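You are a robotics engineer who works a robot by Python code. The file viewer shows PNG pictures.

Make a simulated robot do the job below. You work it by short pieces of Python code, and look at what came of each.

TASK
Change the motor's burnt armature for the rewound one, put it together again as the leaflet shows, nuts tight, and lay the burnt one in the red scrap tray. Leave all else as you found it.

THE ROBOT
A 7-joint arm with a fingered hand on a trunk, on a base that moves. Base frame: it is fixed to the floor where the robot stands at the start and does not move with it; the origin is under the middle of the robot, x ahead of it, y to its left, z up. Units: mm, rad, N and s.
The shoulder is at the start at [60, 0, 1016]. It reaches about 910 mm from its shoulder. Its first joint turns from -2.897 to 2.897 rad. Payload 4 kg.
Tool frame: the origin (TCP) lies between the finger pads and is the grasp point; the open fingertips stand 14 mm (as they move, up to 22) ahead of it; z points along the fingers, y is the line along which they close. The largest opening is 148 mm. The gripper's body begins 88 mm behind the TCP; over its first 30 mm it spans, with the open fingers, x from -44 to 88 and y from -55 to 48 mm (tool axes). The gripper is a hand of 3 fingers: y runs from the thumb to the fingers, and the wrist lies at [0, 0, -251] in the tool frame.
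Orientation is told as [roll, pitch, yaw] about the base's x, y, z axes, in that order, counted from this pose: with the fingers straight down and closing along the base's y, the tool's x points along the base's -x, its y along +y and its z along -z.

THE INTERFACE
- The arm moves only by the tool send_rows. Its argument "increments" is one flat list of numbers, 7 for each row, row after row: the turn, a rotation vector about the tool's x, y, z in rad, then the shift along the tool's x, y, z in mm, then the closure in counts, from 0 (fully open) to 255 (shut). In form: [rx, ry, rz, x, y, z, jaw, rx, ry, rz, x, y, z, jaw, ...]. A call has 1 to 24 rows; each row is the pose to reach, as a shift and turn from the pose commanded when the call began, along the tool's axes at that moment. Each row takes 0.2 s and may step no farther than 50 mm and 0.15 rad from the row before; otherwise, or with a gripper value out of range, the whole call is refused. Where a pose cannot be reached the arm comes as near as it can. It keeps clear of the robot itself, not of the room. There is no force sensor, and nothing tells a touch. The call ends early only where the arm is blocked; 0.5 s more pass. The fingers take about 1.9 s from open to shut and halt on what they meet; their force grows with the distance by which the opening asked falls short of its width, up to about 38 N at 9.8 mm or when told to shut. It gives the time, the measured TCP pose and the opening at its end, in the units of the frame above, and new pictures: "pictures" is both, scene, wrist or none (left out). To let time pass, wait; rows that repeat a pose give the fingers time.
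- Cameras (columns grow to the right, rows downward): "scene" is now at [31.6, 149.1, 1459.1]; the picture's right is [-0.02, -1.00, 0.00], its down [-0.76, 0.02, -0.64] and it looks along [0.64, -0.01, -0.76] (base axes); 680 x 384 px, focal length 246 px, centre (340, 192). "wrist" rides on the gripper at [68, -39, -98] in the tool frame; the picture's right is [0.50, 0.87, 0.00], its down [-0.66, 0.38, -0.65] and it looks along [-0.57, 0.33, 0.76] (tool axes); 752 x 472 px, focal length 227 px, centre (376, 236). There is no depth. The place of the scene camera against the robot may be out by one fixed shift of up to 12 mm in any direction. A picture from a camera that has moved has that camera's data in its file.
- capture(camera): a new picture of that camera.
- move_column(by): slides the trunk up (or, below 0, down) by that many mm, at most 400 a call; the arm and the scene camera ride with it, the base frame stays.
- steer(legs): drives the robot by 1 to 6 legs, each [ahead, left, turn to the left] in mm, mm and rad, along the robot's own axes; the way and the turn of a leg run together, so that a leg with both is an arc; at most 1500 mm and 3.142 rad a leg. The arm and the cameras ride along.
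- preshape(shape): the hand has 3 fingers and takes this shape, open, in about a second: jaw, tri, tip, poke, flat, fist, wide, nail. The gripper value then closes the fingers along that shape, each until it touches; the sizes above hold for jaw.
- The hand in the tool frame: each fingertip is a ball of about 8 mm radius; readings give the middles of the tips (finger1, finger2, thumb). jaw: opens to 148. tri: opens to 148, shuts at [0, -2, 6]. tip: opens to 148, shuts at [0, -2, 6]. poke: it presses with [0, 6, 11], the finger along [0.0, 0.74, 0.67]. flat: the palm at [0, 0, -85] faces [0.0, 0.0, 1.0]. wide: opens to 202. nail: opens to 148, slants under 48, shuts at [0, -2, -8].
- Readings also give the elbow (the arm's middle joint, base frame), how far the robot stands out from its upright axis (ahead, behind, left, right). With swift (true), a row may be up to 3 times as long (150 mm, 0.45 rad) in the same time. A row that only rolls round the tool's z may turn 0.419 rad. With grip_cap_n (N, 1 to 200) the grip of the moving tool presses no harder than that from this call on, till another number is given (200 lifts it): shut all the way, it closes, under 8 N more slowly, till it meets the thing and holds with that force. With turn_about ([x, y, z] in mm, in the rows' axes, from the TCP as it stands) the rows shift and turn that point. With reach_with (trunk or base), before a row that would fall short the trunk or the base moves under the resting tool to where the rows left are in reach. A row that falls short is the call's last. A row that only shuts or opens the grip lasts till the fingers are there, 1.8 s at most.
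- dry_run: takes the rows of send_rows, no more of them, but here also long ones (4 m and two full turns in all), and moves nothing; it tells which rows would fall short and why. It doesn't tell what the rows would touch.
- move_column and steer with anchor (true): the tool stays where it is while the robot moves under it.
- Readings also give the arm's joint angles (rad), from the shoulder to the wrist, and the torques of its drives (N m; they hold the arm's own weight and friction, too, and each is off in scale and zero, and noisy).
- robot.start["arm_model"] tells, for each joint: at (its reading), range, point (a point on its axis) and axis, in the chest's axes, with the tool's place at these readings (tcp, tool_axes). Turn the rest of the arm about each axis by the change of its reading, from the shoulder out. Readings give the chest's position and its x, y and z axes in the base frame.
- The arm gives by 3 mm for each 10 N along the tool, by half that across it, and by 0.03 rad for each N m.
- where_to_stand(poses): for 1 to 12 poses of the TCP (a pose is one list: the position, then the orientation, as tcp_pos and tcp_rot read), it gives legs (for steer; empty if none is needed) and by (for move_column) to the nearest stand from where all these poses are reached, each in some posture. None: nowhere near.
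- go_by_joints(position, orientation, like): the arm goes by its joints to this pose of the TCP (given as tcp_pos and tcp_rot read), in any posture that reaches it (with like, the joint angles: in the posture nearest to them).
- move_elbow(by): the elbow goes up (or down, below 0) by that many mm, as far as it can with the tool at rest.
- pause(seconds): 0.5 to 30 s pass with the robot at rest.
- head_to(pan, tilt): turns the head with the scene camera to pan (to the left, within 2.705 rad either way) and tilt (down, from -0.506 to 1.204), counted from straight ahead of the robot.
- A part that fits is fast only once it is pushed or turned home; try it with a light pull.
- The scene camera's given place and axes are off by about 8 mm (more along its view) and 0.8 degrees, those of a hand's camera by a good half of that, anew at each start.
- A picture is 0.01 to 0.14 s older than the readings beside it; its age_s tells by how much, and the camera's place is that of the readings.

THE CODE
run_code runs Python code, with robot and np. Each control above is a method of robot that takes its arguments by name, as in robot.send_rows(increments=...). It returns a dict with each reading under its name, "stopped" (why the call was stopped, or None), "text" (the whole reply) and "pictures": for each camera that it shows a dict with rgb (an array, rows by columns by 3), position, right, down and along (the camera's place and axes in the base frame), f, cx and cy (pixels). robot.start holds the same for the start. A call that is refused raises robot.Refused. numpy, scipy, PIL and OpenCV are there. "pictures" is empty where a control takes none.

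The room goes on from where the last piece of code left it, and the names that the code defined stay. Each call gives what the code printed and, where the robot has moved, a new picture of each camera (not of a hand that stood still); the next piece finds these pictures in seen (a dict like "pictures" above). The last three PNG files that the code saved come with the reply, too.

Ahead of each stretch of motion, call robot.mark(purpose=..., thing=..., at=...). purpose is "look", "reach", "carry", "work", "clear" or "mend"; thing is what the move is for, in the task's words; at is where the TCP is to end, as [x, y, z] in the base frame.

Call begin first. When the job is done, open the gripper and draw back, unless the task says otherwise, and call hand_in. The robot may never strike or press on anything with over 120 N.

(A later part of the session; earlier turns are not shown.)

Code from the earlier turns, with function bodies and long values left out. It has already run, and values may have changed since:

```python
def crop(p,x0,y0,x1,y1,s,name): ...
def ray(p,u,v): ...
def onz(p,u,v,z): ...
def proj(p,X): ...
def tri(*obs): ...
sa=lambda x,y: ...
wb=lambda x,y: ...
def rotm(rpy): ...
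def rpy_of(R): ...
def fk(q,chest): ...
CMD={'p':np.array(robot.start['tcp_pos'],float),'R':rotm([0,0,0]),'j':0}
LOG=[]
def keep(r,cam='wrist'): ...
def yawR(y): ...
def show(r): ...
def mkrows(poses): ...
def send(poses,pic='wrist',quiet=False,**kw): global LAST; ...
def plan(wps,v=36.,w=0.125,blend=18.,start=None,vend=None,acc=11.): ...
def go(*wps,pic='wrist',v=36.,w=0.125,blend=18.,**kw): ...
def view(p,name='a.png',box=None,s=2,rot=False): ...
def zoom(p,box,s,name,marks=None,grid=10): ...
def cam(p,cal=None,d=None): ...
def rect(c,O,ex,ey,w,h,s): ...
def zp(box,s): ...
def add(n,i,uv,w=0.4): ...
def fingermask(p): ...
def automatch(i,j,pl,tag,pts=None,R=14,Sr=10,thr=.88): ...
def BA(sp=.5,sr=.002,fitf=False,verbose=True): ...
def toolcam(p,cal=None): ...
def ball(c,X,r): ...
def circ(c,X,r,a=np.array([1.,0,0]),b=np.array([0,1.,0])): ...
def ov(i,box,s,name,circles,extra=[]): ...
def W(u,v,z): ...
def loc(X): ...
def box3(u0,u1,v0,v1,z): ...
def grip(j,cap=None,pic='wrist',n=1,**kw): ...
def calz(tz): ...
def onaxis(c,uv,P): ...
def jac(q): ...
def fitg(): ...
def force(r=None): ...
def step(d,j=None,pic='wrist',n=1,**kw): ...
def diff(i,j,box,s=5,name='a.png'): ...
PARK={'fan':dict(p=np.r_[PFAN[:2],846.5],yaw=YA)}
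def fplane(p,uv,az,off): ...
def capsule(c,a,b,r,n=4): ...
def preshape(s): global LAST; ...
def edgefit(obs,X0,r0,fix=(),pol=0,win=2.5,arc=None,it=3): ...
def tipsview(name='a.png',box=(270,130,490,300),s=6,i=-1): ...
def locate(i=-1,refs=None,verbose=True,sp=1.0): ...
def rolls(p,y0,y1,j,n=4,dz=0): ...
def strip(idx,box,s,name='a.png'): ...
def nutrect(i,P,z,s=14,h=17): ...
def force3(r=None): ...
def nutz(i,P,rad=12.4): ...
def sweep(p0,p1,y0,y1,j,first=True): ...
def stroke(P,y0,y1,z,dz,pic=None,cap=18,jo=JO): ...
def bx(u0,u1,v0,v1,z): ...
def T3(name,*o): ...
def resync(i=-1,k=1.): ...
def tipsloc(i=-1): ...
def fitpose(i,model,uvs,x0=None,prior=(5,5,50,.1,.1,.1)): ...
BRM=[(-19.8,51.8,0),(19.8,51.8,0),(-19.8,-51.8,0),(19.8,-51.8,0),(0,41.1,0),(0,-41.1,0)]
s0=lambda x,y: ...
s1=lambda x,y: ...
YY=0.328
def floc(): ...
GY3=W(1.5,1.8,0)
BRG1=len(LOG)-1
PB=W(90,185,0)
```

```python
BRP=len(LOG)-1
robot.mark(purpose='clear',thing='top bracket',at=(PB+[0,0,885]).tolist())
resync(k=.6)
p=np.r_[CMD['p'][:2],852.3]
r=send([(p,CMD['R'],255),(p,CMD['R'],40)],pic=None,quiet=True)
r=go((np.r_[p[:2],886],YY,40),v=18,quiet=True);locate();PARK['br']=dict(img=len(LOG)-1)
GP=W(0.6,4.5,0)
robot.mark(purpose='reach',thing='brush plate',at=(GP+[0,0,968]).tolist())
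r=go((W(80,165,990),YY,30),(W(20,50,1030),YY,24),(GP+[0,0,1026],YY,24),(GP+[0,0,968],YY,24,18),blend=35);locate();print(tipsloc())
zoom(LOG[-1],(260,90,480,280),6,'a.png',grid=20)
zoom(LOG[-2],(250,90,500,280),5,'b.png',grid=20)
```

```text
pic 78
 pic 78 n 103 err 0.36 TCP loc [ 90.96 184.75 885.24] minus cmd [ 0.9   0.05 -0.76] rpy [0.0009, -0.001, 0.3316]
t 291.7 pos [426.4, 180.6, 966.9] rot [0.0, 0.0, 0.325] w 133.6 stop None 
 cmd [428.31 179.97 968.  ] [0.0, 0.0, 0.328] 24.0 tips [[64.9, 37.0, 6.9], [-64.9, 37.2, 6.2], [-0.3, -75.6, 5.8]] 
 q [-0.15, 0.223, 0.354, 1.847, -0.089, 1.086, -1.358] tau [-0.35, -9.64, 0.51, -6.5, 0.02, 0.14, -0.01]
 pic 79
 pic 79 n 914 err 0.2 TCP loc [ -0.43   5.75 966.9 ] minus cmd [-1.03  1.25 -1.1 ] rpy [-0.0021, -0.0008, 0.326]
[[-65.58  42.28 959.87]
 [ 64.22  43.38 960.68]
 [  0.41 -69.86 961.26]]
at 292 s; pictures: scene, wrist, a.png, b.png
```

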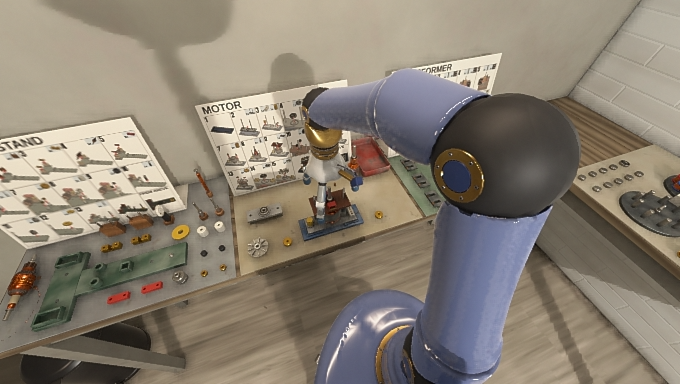

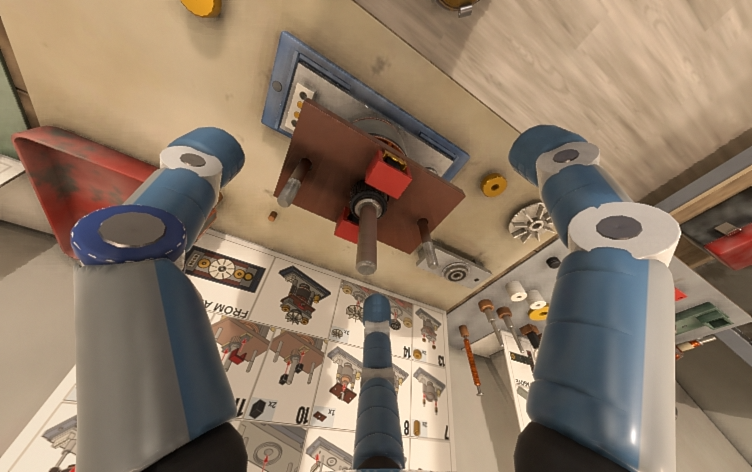

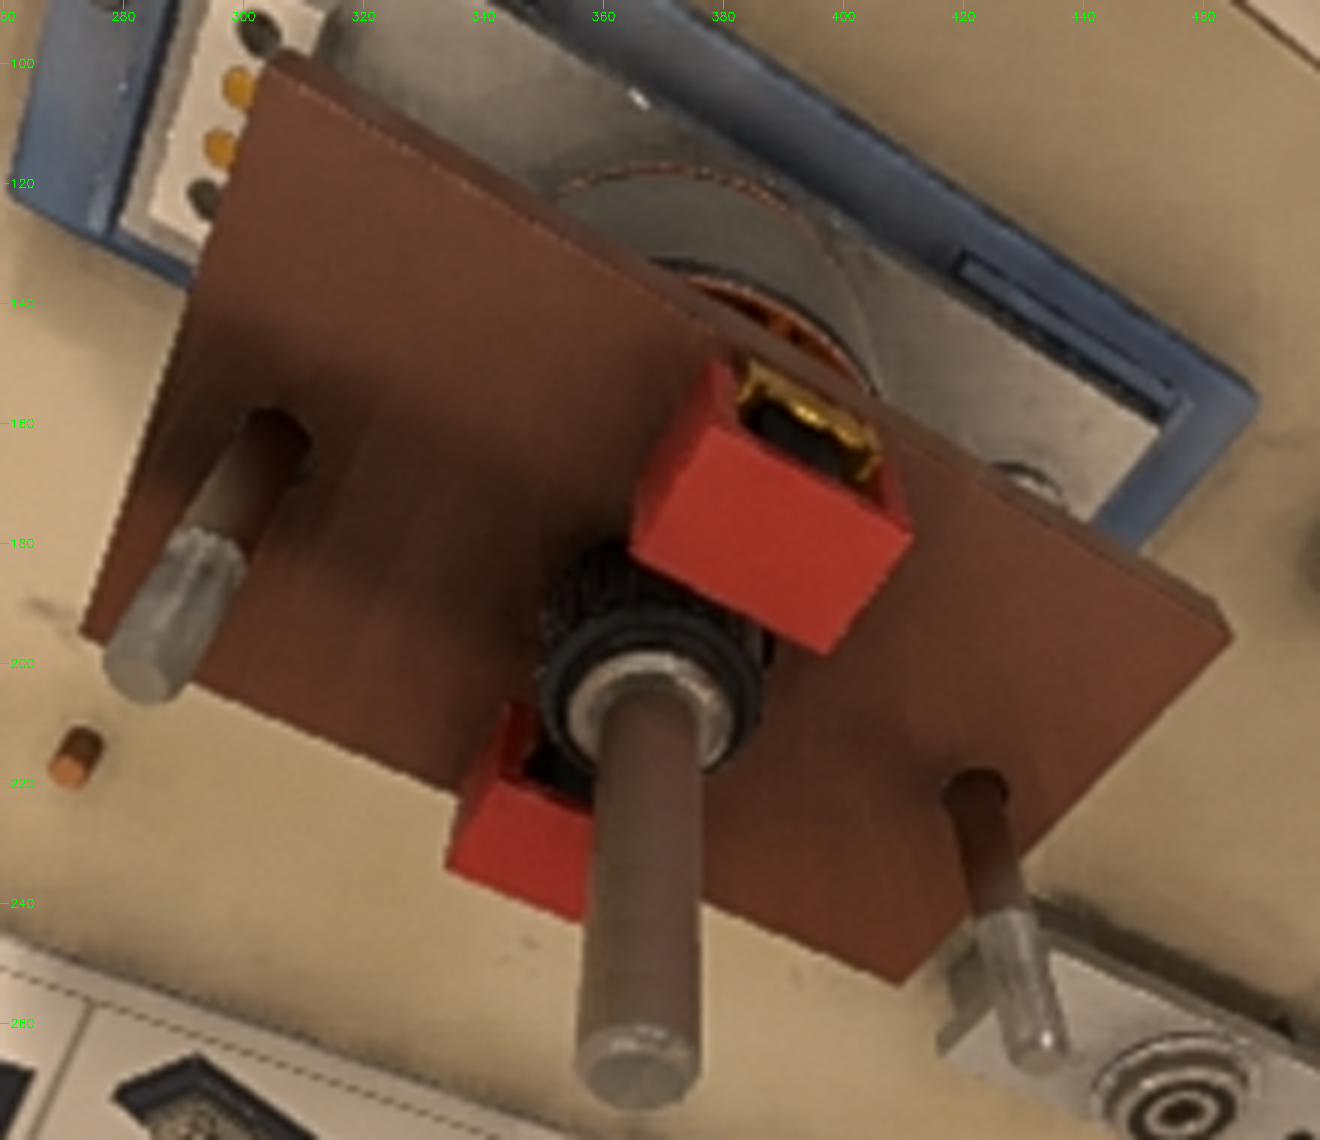

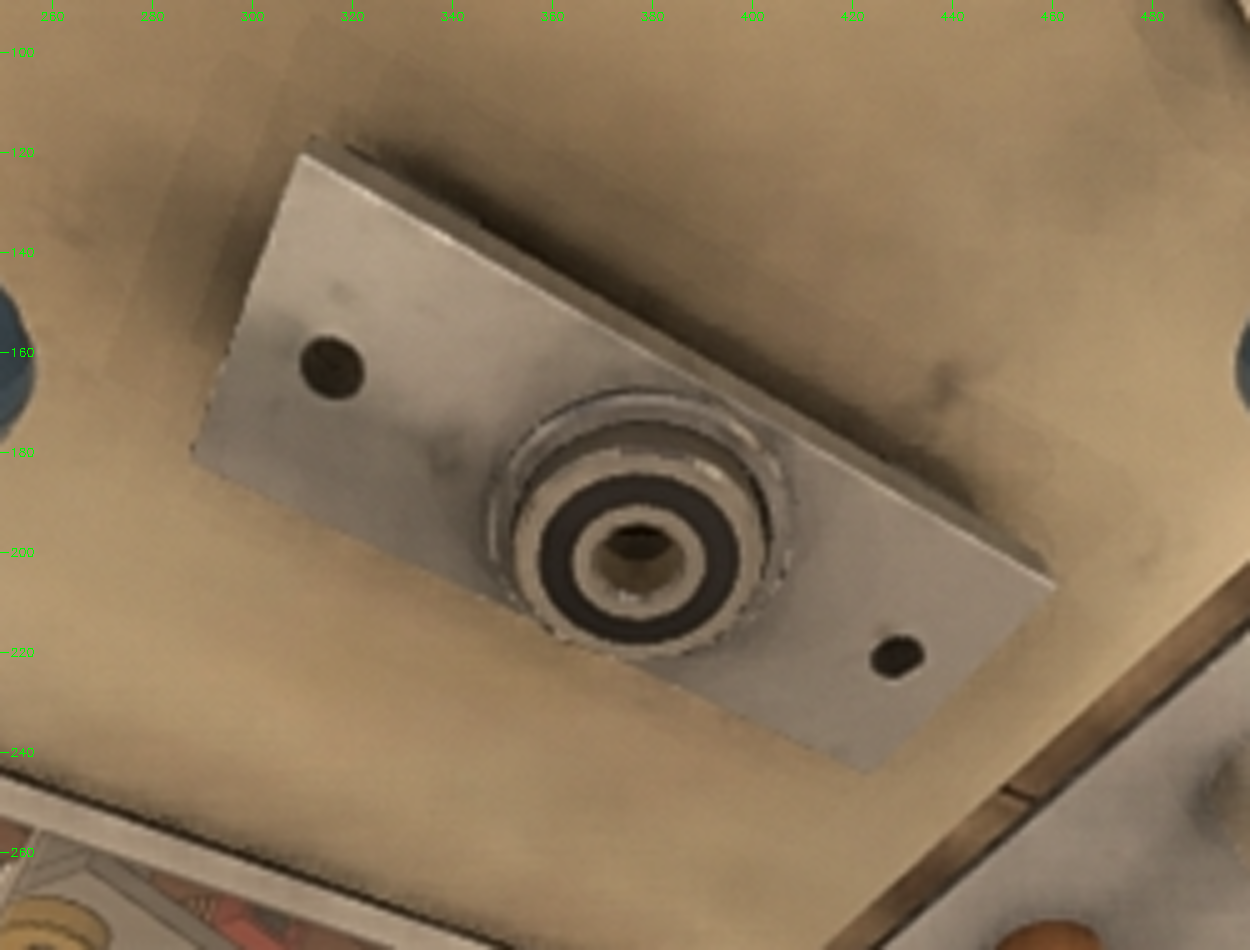

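```python
a=zp((260,90),6);b=zp((230,40),4)
PLM=[(-29.5,51.5,0),(29.5,51.5,0),(-29.5,-51.5,0),(29.5,-51.5,0)]
x=fitpose(79,PLM,[a(1235,636),a(902,986),a(267,72),a(81,630)],[0,0,937,0,0,0],prior=(5,5,3,.01,.01,.1))
T3('plate BL',(79,a(902,986)),(75,b(585,491)));T3('plate BR',(79,a(81,630)),(75,b(90,210)));T3('plate FL',(79,a(1235,636)),(75,b(752,213)))
T3('shaft',(79,a(637,1077)),(75,b(356,293)));T3('studL',(79,a(1038,1055)),(75,b(618,403)));T3('studR',(79,a(140,672)),(75,b(91,88)))
T3('capF in R',(79,a(630,549)),(75,b(388,102)));T3('capF in L',(79,a(828,657)),(75,b(502,180)));T3('capF out L',(79,a(912,535)),(75,b(541,93)));T3('capB out R',(79,a(445,868)),(75,b(299,347)))
T3('comm top',(79,a(650,705)),(75,b(408,225)))
ov(79,(335,160,410,240),12,'a.png',[(W(0.3,0,953),9.7),(W(0.3,0,937),11)])
ov(75,(300,60,370,130),12,'b.png',[(W(0.3,0,953),9.7),(W(0.3,0,937),11)])
a=zp((250,90),5)
xb=fitpose(78,BRM,[a(1058,587),a(868,773),a(300,155),a(190,455),a(897,656),a(332,367)],[90,185,850.5,0,0,0],prior=(9,9,5,.01,.01,.1))
```

```text
pose [  0.57   1.04 936.29] [0.004, 0.004, 0.006] err 0.71
plate BL [ 29.72  52.64 936.75] 0.3
plate BR [ 30.63 -50.93 935.3 ] 0.3
plate FL [-29.83  51.73 937.61] 0.3
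shaft [  0.25   0.22 996.36] 0.3
studL [  0.06  40.88 976.36] 0.0
studR [  1.38 -40.75 975.19] 0.7
capF in R [-13.46  -9.2  950.54] 0.3
capF in L [-13.81  10.92 952.44] 0.0
capF out L [-26.81  10.98 950.88] 0.1
capB out R [ 27.46  -8.97 951.85] 0.1
comm top [  0.3    0.21 950.02] 0.0
 pose [ 90.18 185.15 851.8 ] [0.006, 0.014, 0.004] err 0.66
at 292 s; pictures: a.png, b.png
```

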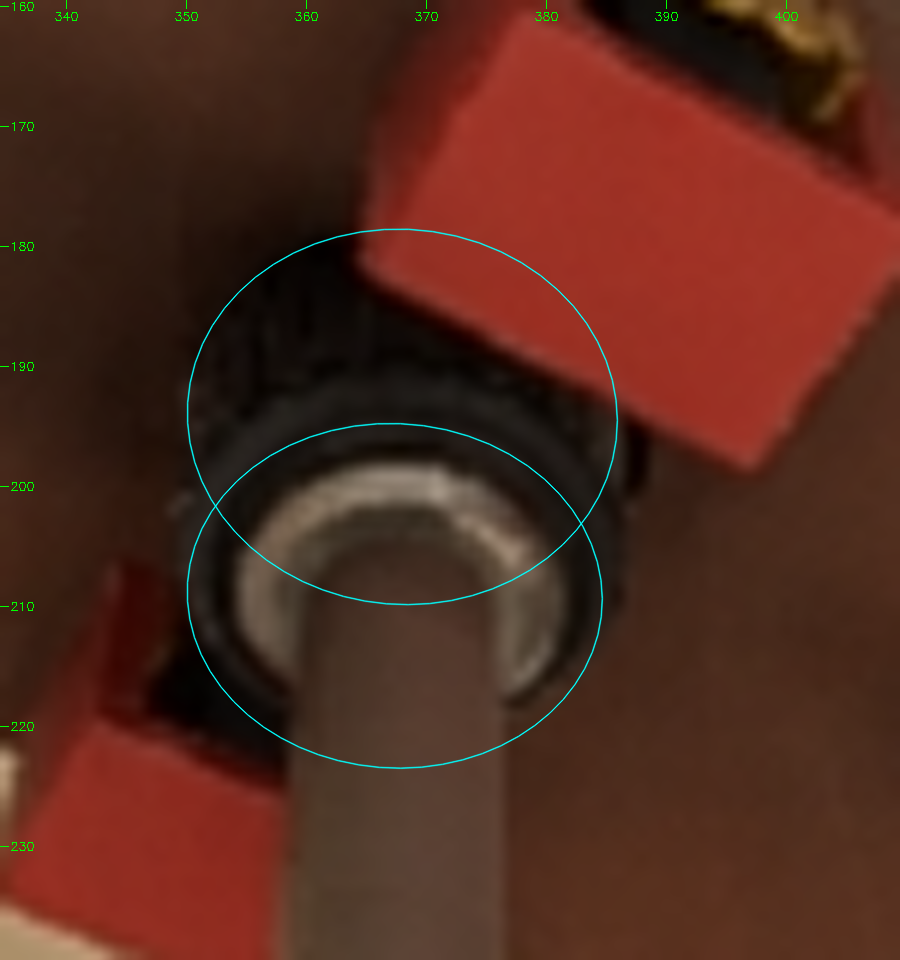

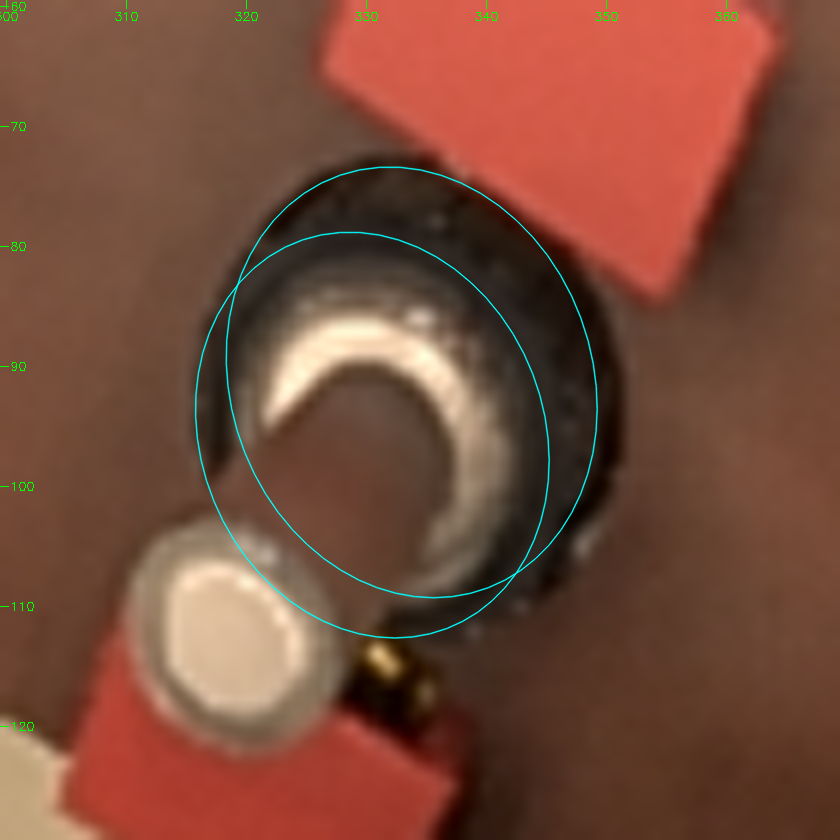

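```python
resync(k=.7)
GP=W(0.6,6,0)
robot.mark(purpose='reach',thing='brush plate',at=(GP+[0,0,938]).tolist())
r=go((GP+[0,0,938],YY,24),v=11,pic=None,quiet=True);print(floc())
r=grip(255,9);print(floc());locate();print(tipsloc())
tipsview(box=(210,90,520,320),s=5)
```

```text
[ 0.6  0.1 -1.1]
t 295.9 pos [426.6, 182.2, 937.0] rot [0.0, 0.0, 0.325] w 83.0 stop None 
 cmd [427.84 181.39 938.  ] [0.0, 0.0, 0.328] 255 tips [[35.8, 20.9, 6.0], [-37.1, 21.6, 6.1], [0.9, -61.9, 5.9]] 
 q [-0.157, 0.262, 0.349, 1.897, -0.106, 1.0, -1.342] tau [-0.76, -10.22, 1.59, -6.23, 0.43, -0.11, -0.05]
 pic 80
[-0.1 -2.1 -0.3]
 pic 80 n 628 err 0.26 TCP loc [  0.03   5.7  937.4 ] minus cmd [-0.57 -0.3  -0.6 ] rpy [-0.0021, -0.0003, 0.3231]
[[-35.86  26.44 931.34]
 [ 37.04  27.44 931.26]
 [ -0.62 -56.21 931.62]]
at 296 s; pictures: scene, wrist, a.png
```

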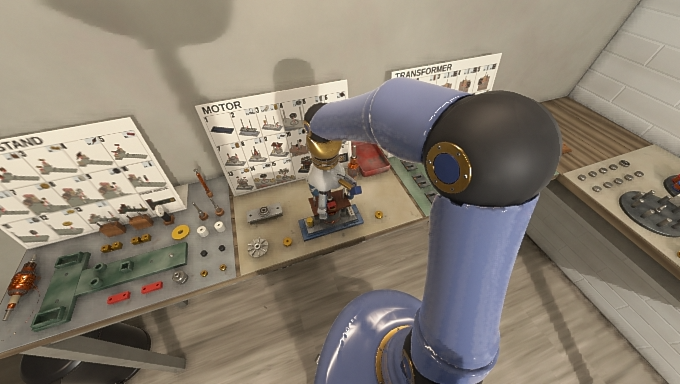

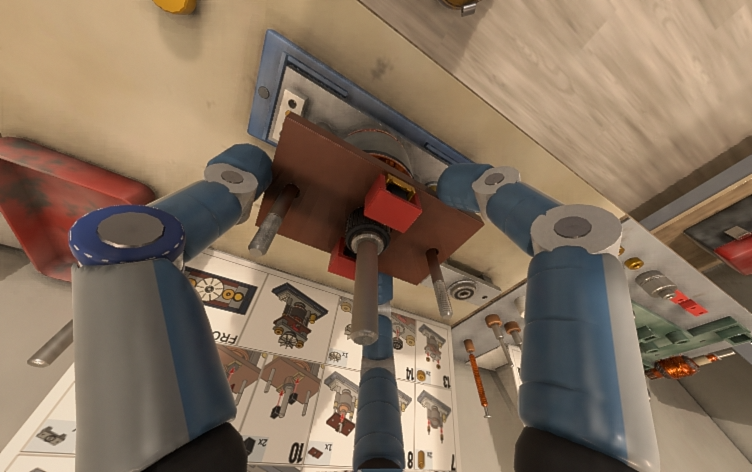

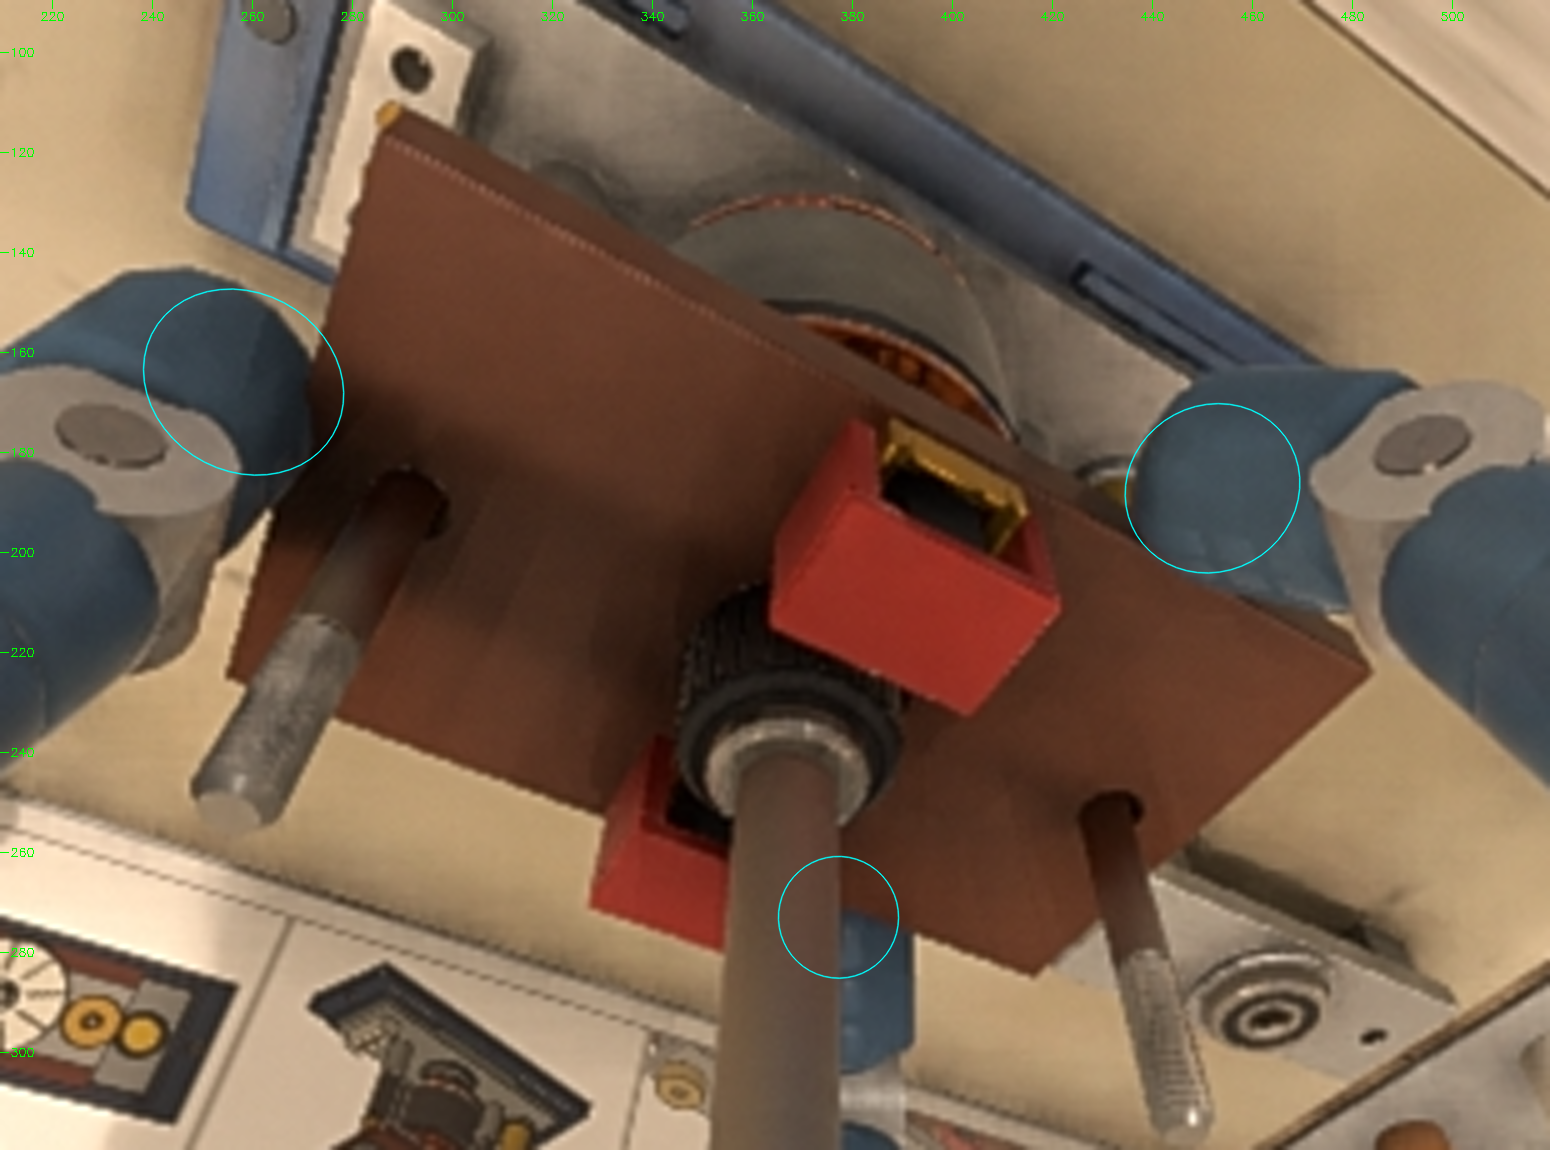

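```python
PLG0=len(LOG)-1
GP2=W(0.9,2.5,0)
robot.mark(purpose='work',thing='brush plate',at=(GP2+[0,0,948]).tolist())
r=go((GP2+[0,0,939],YY,255,3),(GP2+[0,0,948],YY,255),v=3,blend=1.5);print(floc());locate();print(tipsloc())
tipsview(box=(210,90,520,320),s=5)
```

```text
t 297.3 pos [430.1, 177.2, 947.9] rot [0.002, 0.0, 0.325] w 81.3 stop None 
 cmd [429.22 178.16 948.  ] [0.0, 0.0, 0.328] 255.0 tips [[35.1, 20.7, 6.4], [-35.8, 21.1, 5.4], [-0.5, -59.5, 6.5]] 
 q [-0.147, 0.25, 0.349, 1.878, -0.099, 1.031, -1.358] tau [-0.07, -9.91, 0.74, -6.76, -0.07, 0.09, 0.0]
 pic 81
[-0.1  0.1 -0.8]
 pic 81 n 721 err 0.22 TCP loc [  0.97   2.09 947.89] minus cmd [ 0.07 -0.41 -0.11] rpy [-0.0019, -0.0014, 0.3232]
[[-34.21  22.63 941.4 ]
 [ 36.69  23.33 942.5 ]
 [  1.73 -57.42 941.5 ]]
at 297 s; pictures: scene, wrist, a.png
```

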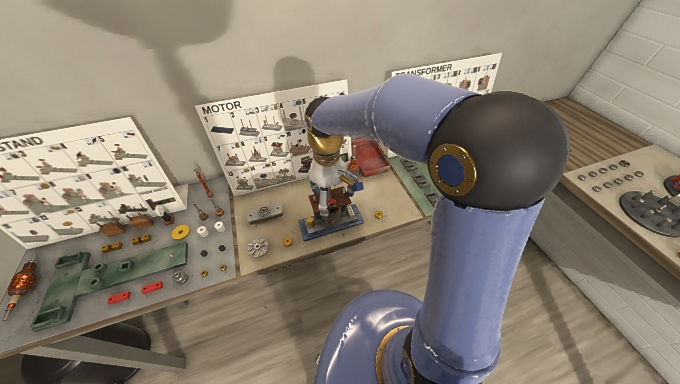

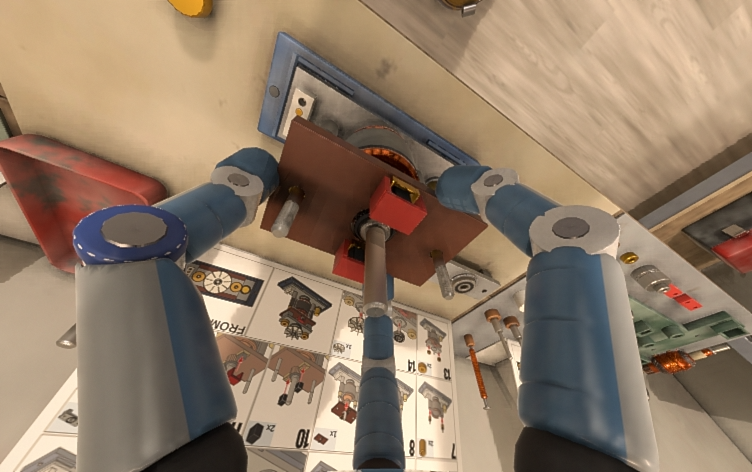

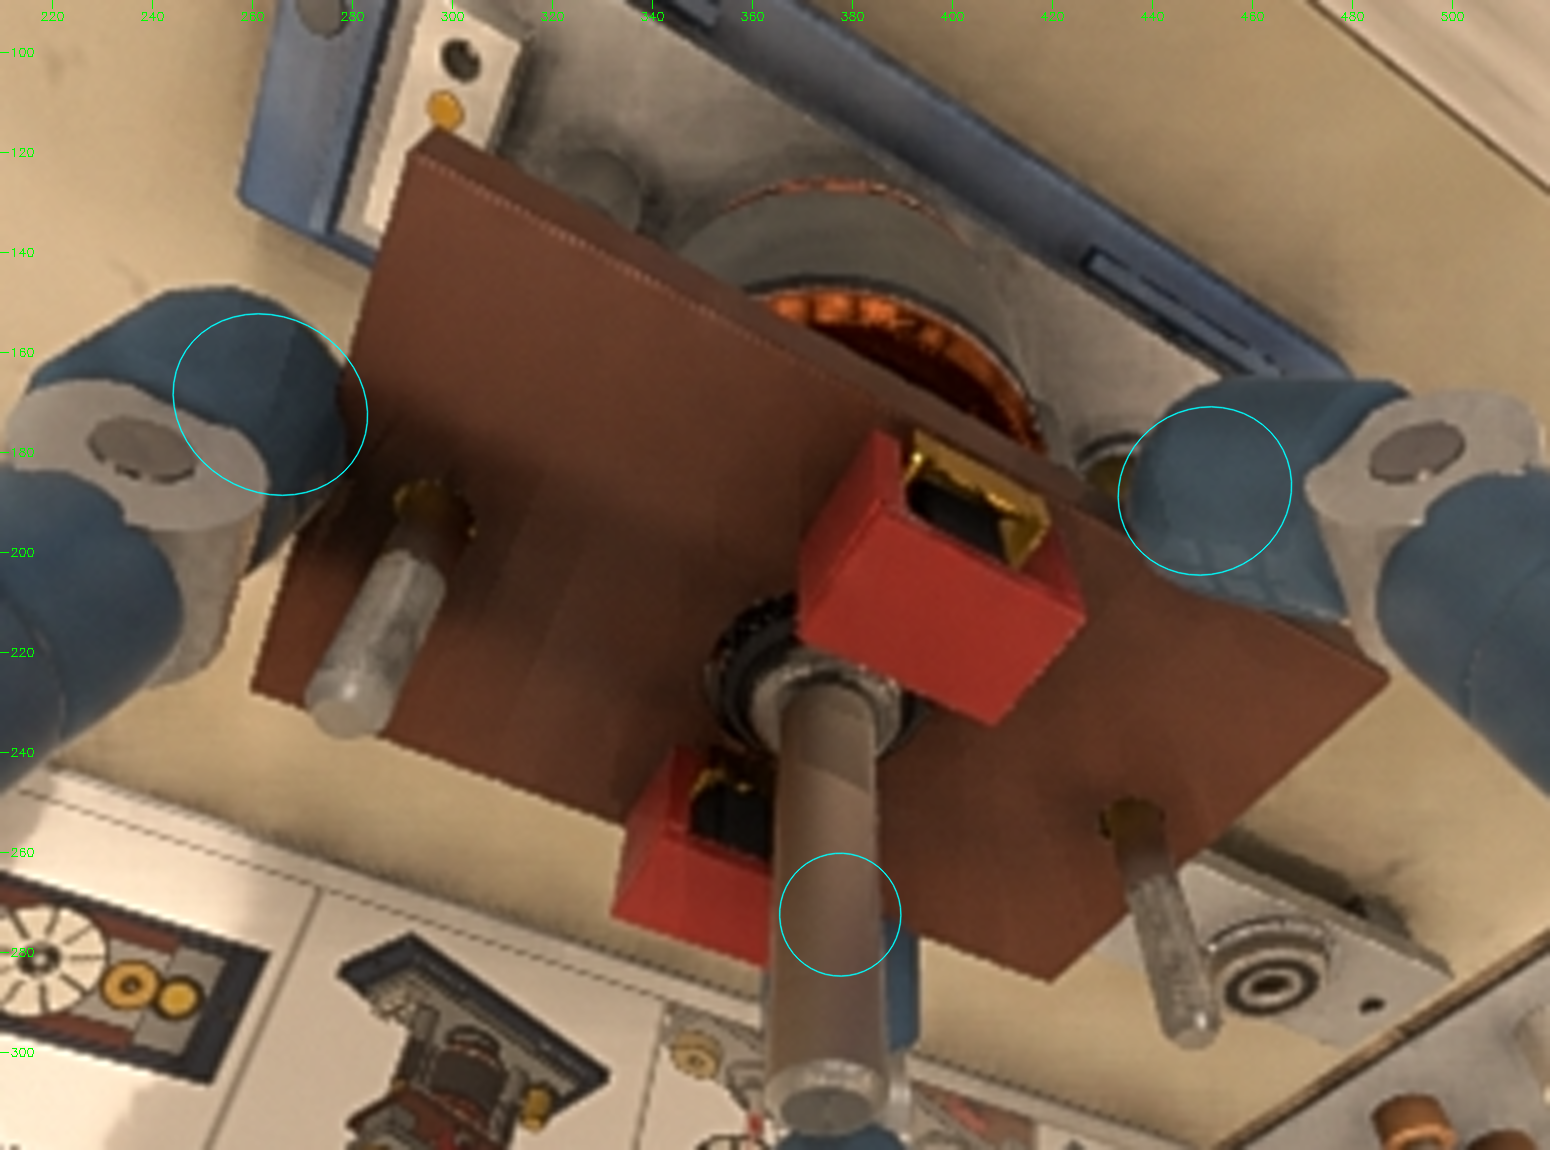

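```python
PLG1=len(LOG)-1
PP=W(90.6,187,0)
robot.mark(purpose='carry',thing='brush plate',at=(PP+[0,0,869]).tolist())
r=go((GP2+[0,0,990],YY,255,6),(GP2+[0,0,1024],YY,255,12),(W(25,55,1030),YY,255,18),blend=8,acc=None) if False else go((GP2+[0,0,990],YY,255,6),(GP2+[0,0,1024],YY,255,12),(W(25,55,1030),YY,255,18),blend=8)
print(floc());locate();print(tipsloc())
zoom(LOG[-1],(230,10,500,300),4,'a.png',grid=20)
```

```text
t 300.7 pos [436.1, 235.9, 1029.7] rot [0.0, 0.002, 0.325] w 81.6 stop None 
 cmd [ 435.64  235.57 1030.  ] [0.0, 0.0, 0.328] 255.0 tips [[34.8, 22.8, 6.0], [-35.5, 24.0, 6.4], [0.3, -56.0, 5.7]] 
 q [-0.244, 0.281, 0.396, 1.578, -0.113, 1.307, -1.239] tau [0.54, -11.66, 0.95, -6.59, 0.04, -0.01, -0.05]
 pic 82
[ 0.1  0.1 -1. ]
 pic 82 n 533 err 0.19 TCP loc [  25.54   55.53 1029.33] minus cmd [ 0.54  0.53 -0.67] rpy [-0.0021, 0.0011, 0.3245]
[[  -9.4    78.13 1023.32]
 [  60.9    79.72 1022.84]
 [  25.54   -0.48 1023.75]]
at 301 s; pictures: scene, wrist, a.png
```

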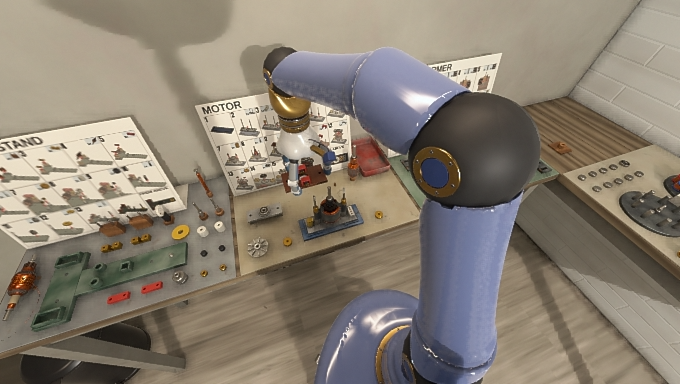

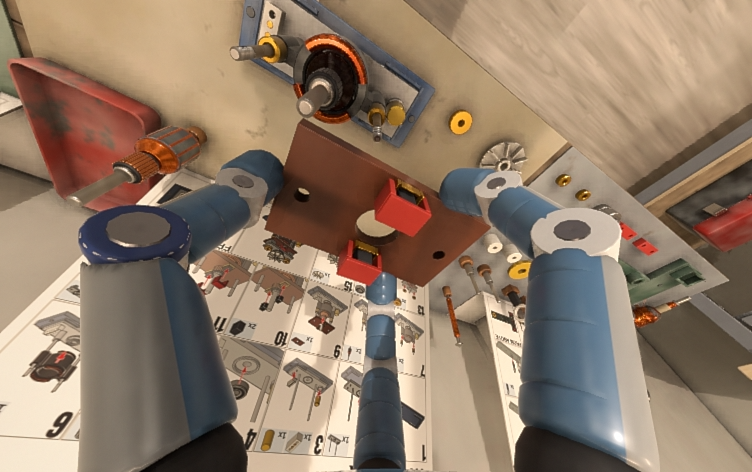

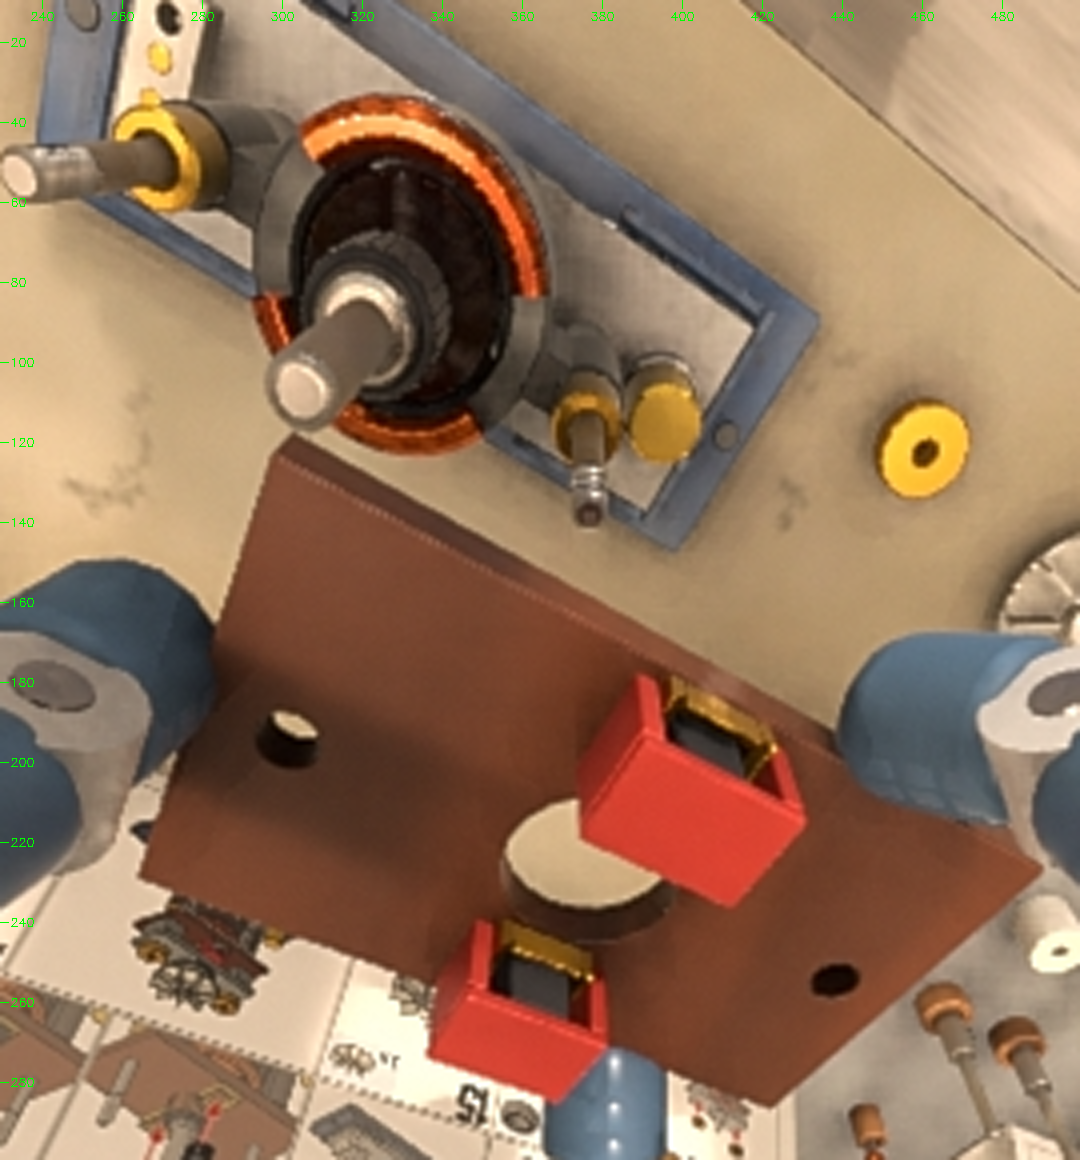

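```python
a=zp((230,10),4)
PLM6=PLM+[(0,41.1,0),(0,-41.1,0)]
x=fitpose(82,PLM6,[a(1042,870),a(771,1108),a(272,458),a(139,875),a(835,980),a(289,739)],[25.5,56,1028.5,0,0,0],prior=(9,9,3,.03,.03,.1))
off=x[:3]-loc(LOG[82]['T']);print(off)
PP=W(90.2-off[0],185.15-off[1],0)
resync(k=.6)
robot.mark(purpose='carry',thing='brush plate',at=(PP+[0,0,869]).tolist())
r=go((W(78,165,1005),YY,255),(PP+[0,0,900],YY,255),(PP+[0,0,870.5],YY,255,6),blend=45,v=30);print(floc());locate()
zoom(LOG[-1],(240,100,520,310),5,'a.png',grid=20)
```

```text
pose [  25.84   55.82 1028.17] [0.001, 0.005, 0.014] err 0.74
[ 0.3   0.29 -1.16]
t 304.1 pos [455.7, 380.2, 869.5] rot [0.005, 0.0, 0.334] w 81.2 stop None 
 cmd [456.54 379.24 870.5 ] [0.0, 0.0, 0.328] 255.0 tips [[34.8, 22.8, 6.0], [-35.5, 24.0, 6.4], [-0.4, -55.7, 6.3]] 
 q [-0.548, 0.733, 0.34, 1.37, -0.251, 1.079, -0.977] tau [0.28, -17.08, 1.7, -6.26, 0.0, 0.02, 0.01]
 pic 83
[ 0.1  0.3 -1.5]
 pic 83 n 78 err 0.37 TCP loc [ 89.67 184.28 870.43] minus cmd [-0.23 -0.58 -0.07] rpy [0.0071, -0.0005, 0.3318]
at 304 s; pictures: scene, wrist, a.png
```

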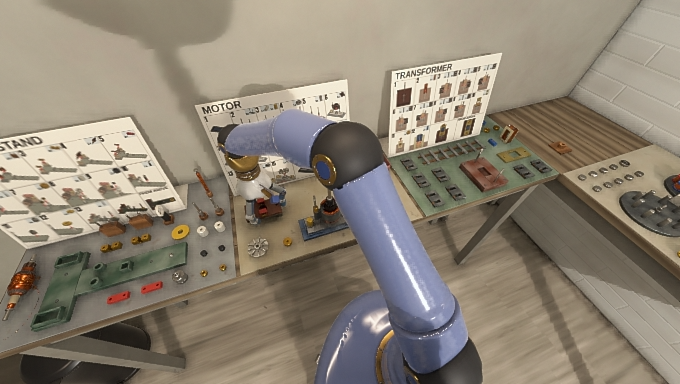

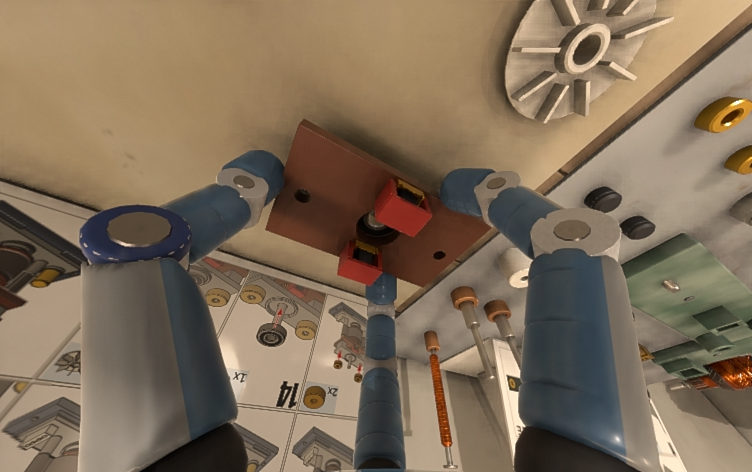

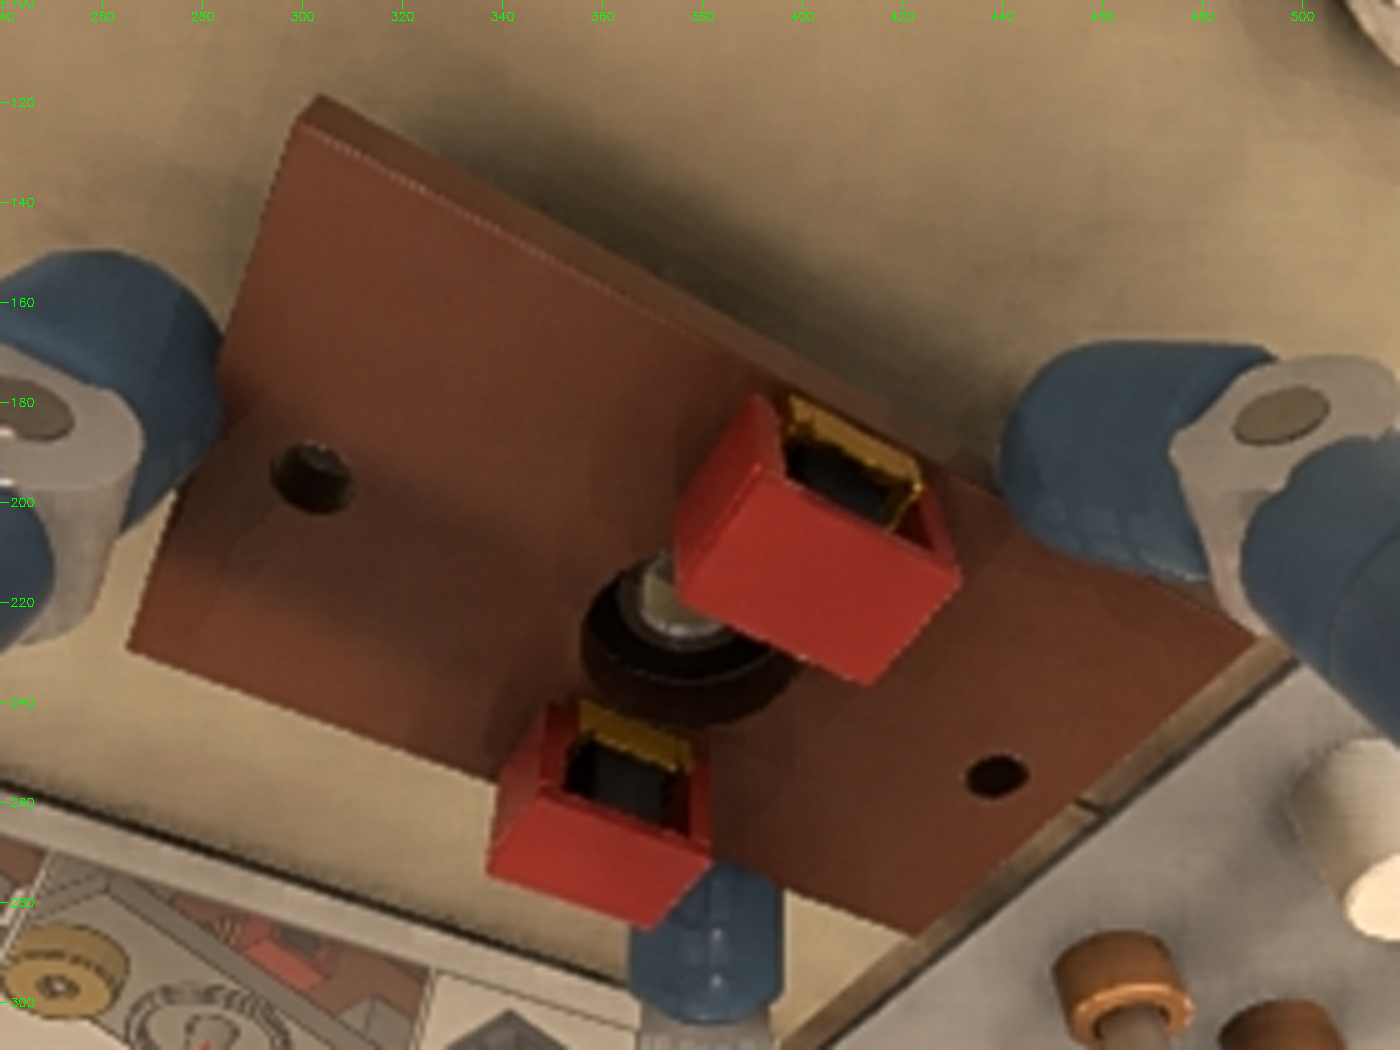

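```python
r=step([0,0,-2.5]);print(floc());locate()
if floc()[2]<0.3:
    r=step([0,0,-1.5]);print(floc());locate()
strip([83,-1],(240,100,520,310),3)
```

```text
t 304.6 pos [455.5, 378.2, 869.5] rot [0.005, -0.002, 0.334] w 81.1 stop None 
 cmd [456.54 379.24 868.  ] [0.0, 0.0, 0.328] 255.0 tips [[34.8, 22.8, 6.0], [-35.5, 24.0, 6.4], [-0.4, -55.7, 6.3]] 
 q [-0.548, 0.735, 0.34, 1.37, -0.251, 1.075, -0.977] tau [-0.35, -14.56, 1.54, -5.63, -0.01, 0.06, -0.01]
 pic 84
 Fz (2.6, array([ 1.6 , -0.18,  0.39]))
[-0.  -0.1  2.5]
 pic 84 n 78 err 0.42 TCP loc [ 89.36 184.17 870.06] minus cmd [-0.54 -0.69  2.06] rpy [0.008, -0.001, 0.3328]
at 305 s; pictures: scene, wrist, a.png
```

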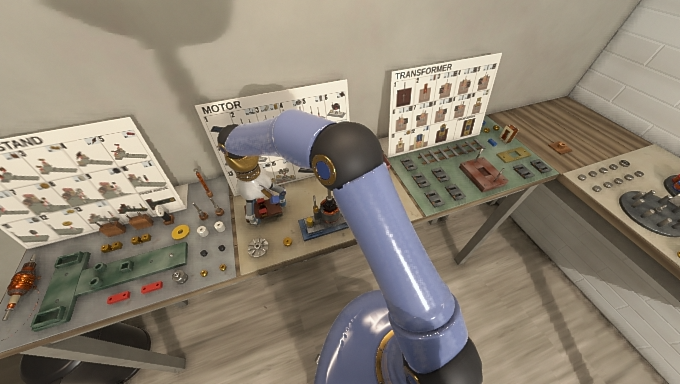

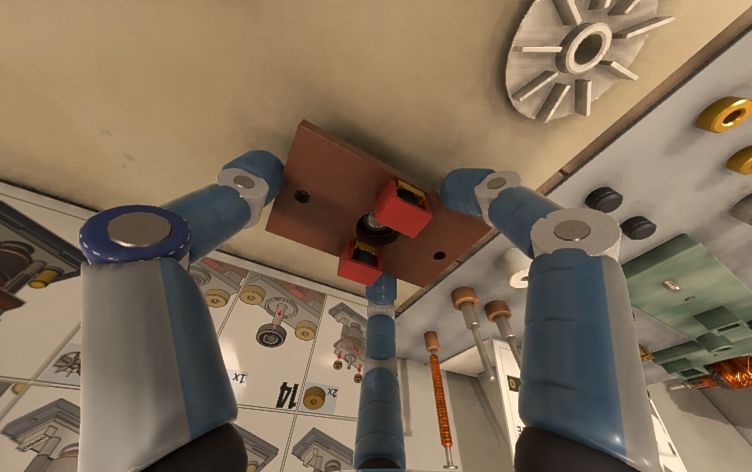

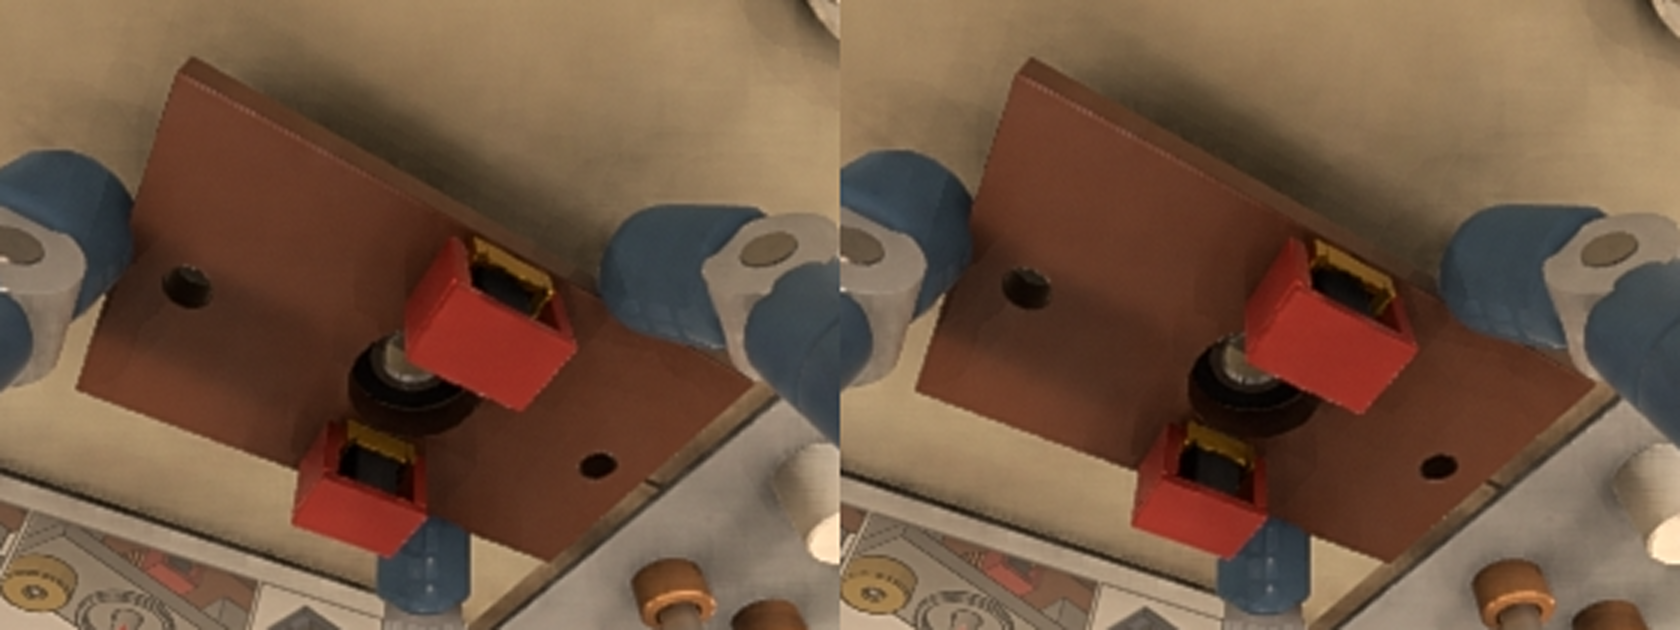

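```python
robot.mark(purpose='clear',thing='brush plate',at=(PP+[0,0,905]).tolist())
r=send([(PP+[0,0,869.3],CMD['R'],255),(PP+[0,0,869.3],CMD['R'],40)],pic=None,quiet=True)
r=go((PP+[0,0,905],YY,40),v=16,quiet=True);locate();PARK['pl']=dict(img=len(LOG)-1)
zoom(LOG[-1],(250,80,500,280),5,'a.png',grid=20)
view(LOG[82],'b.png',(0,40,230,230),5)
view(LOG[71],'c.png',(0,90,230,260),5)
```

```text
pic 85
 pic 85 n 189 err 0.38 TCP loc [ 90.01 184.12 906.38] minus cmd [ 0.12 -0.74  1.38] rpy [0.0067, -0.0019, 0.3309]
at 308 s; pictures: scene, wrist, a.png, b.png, c.png
```

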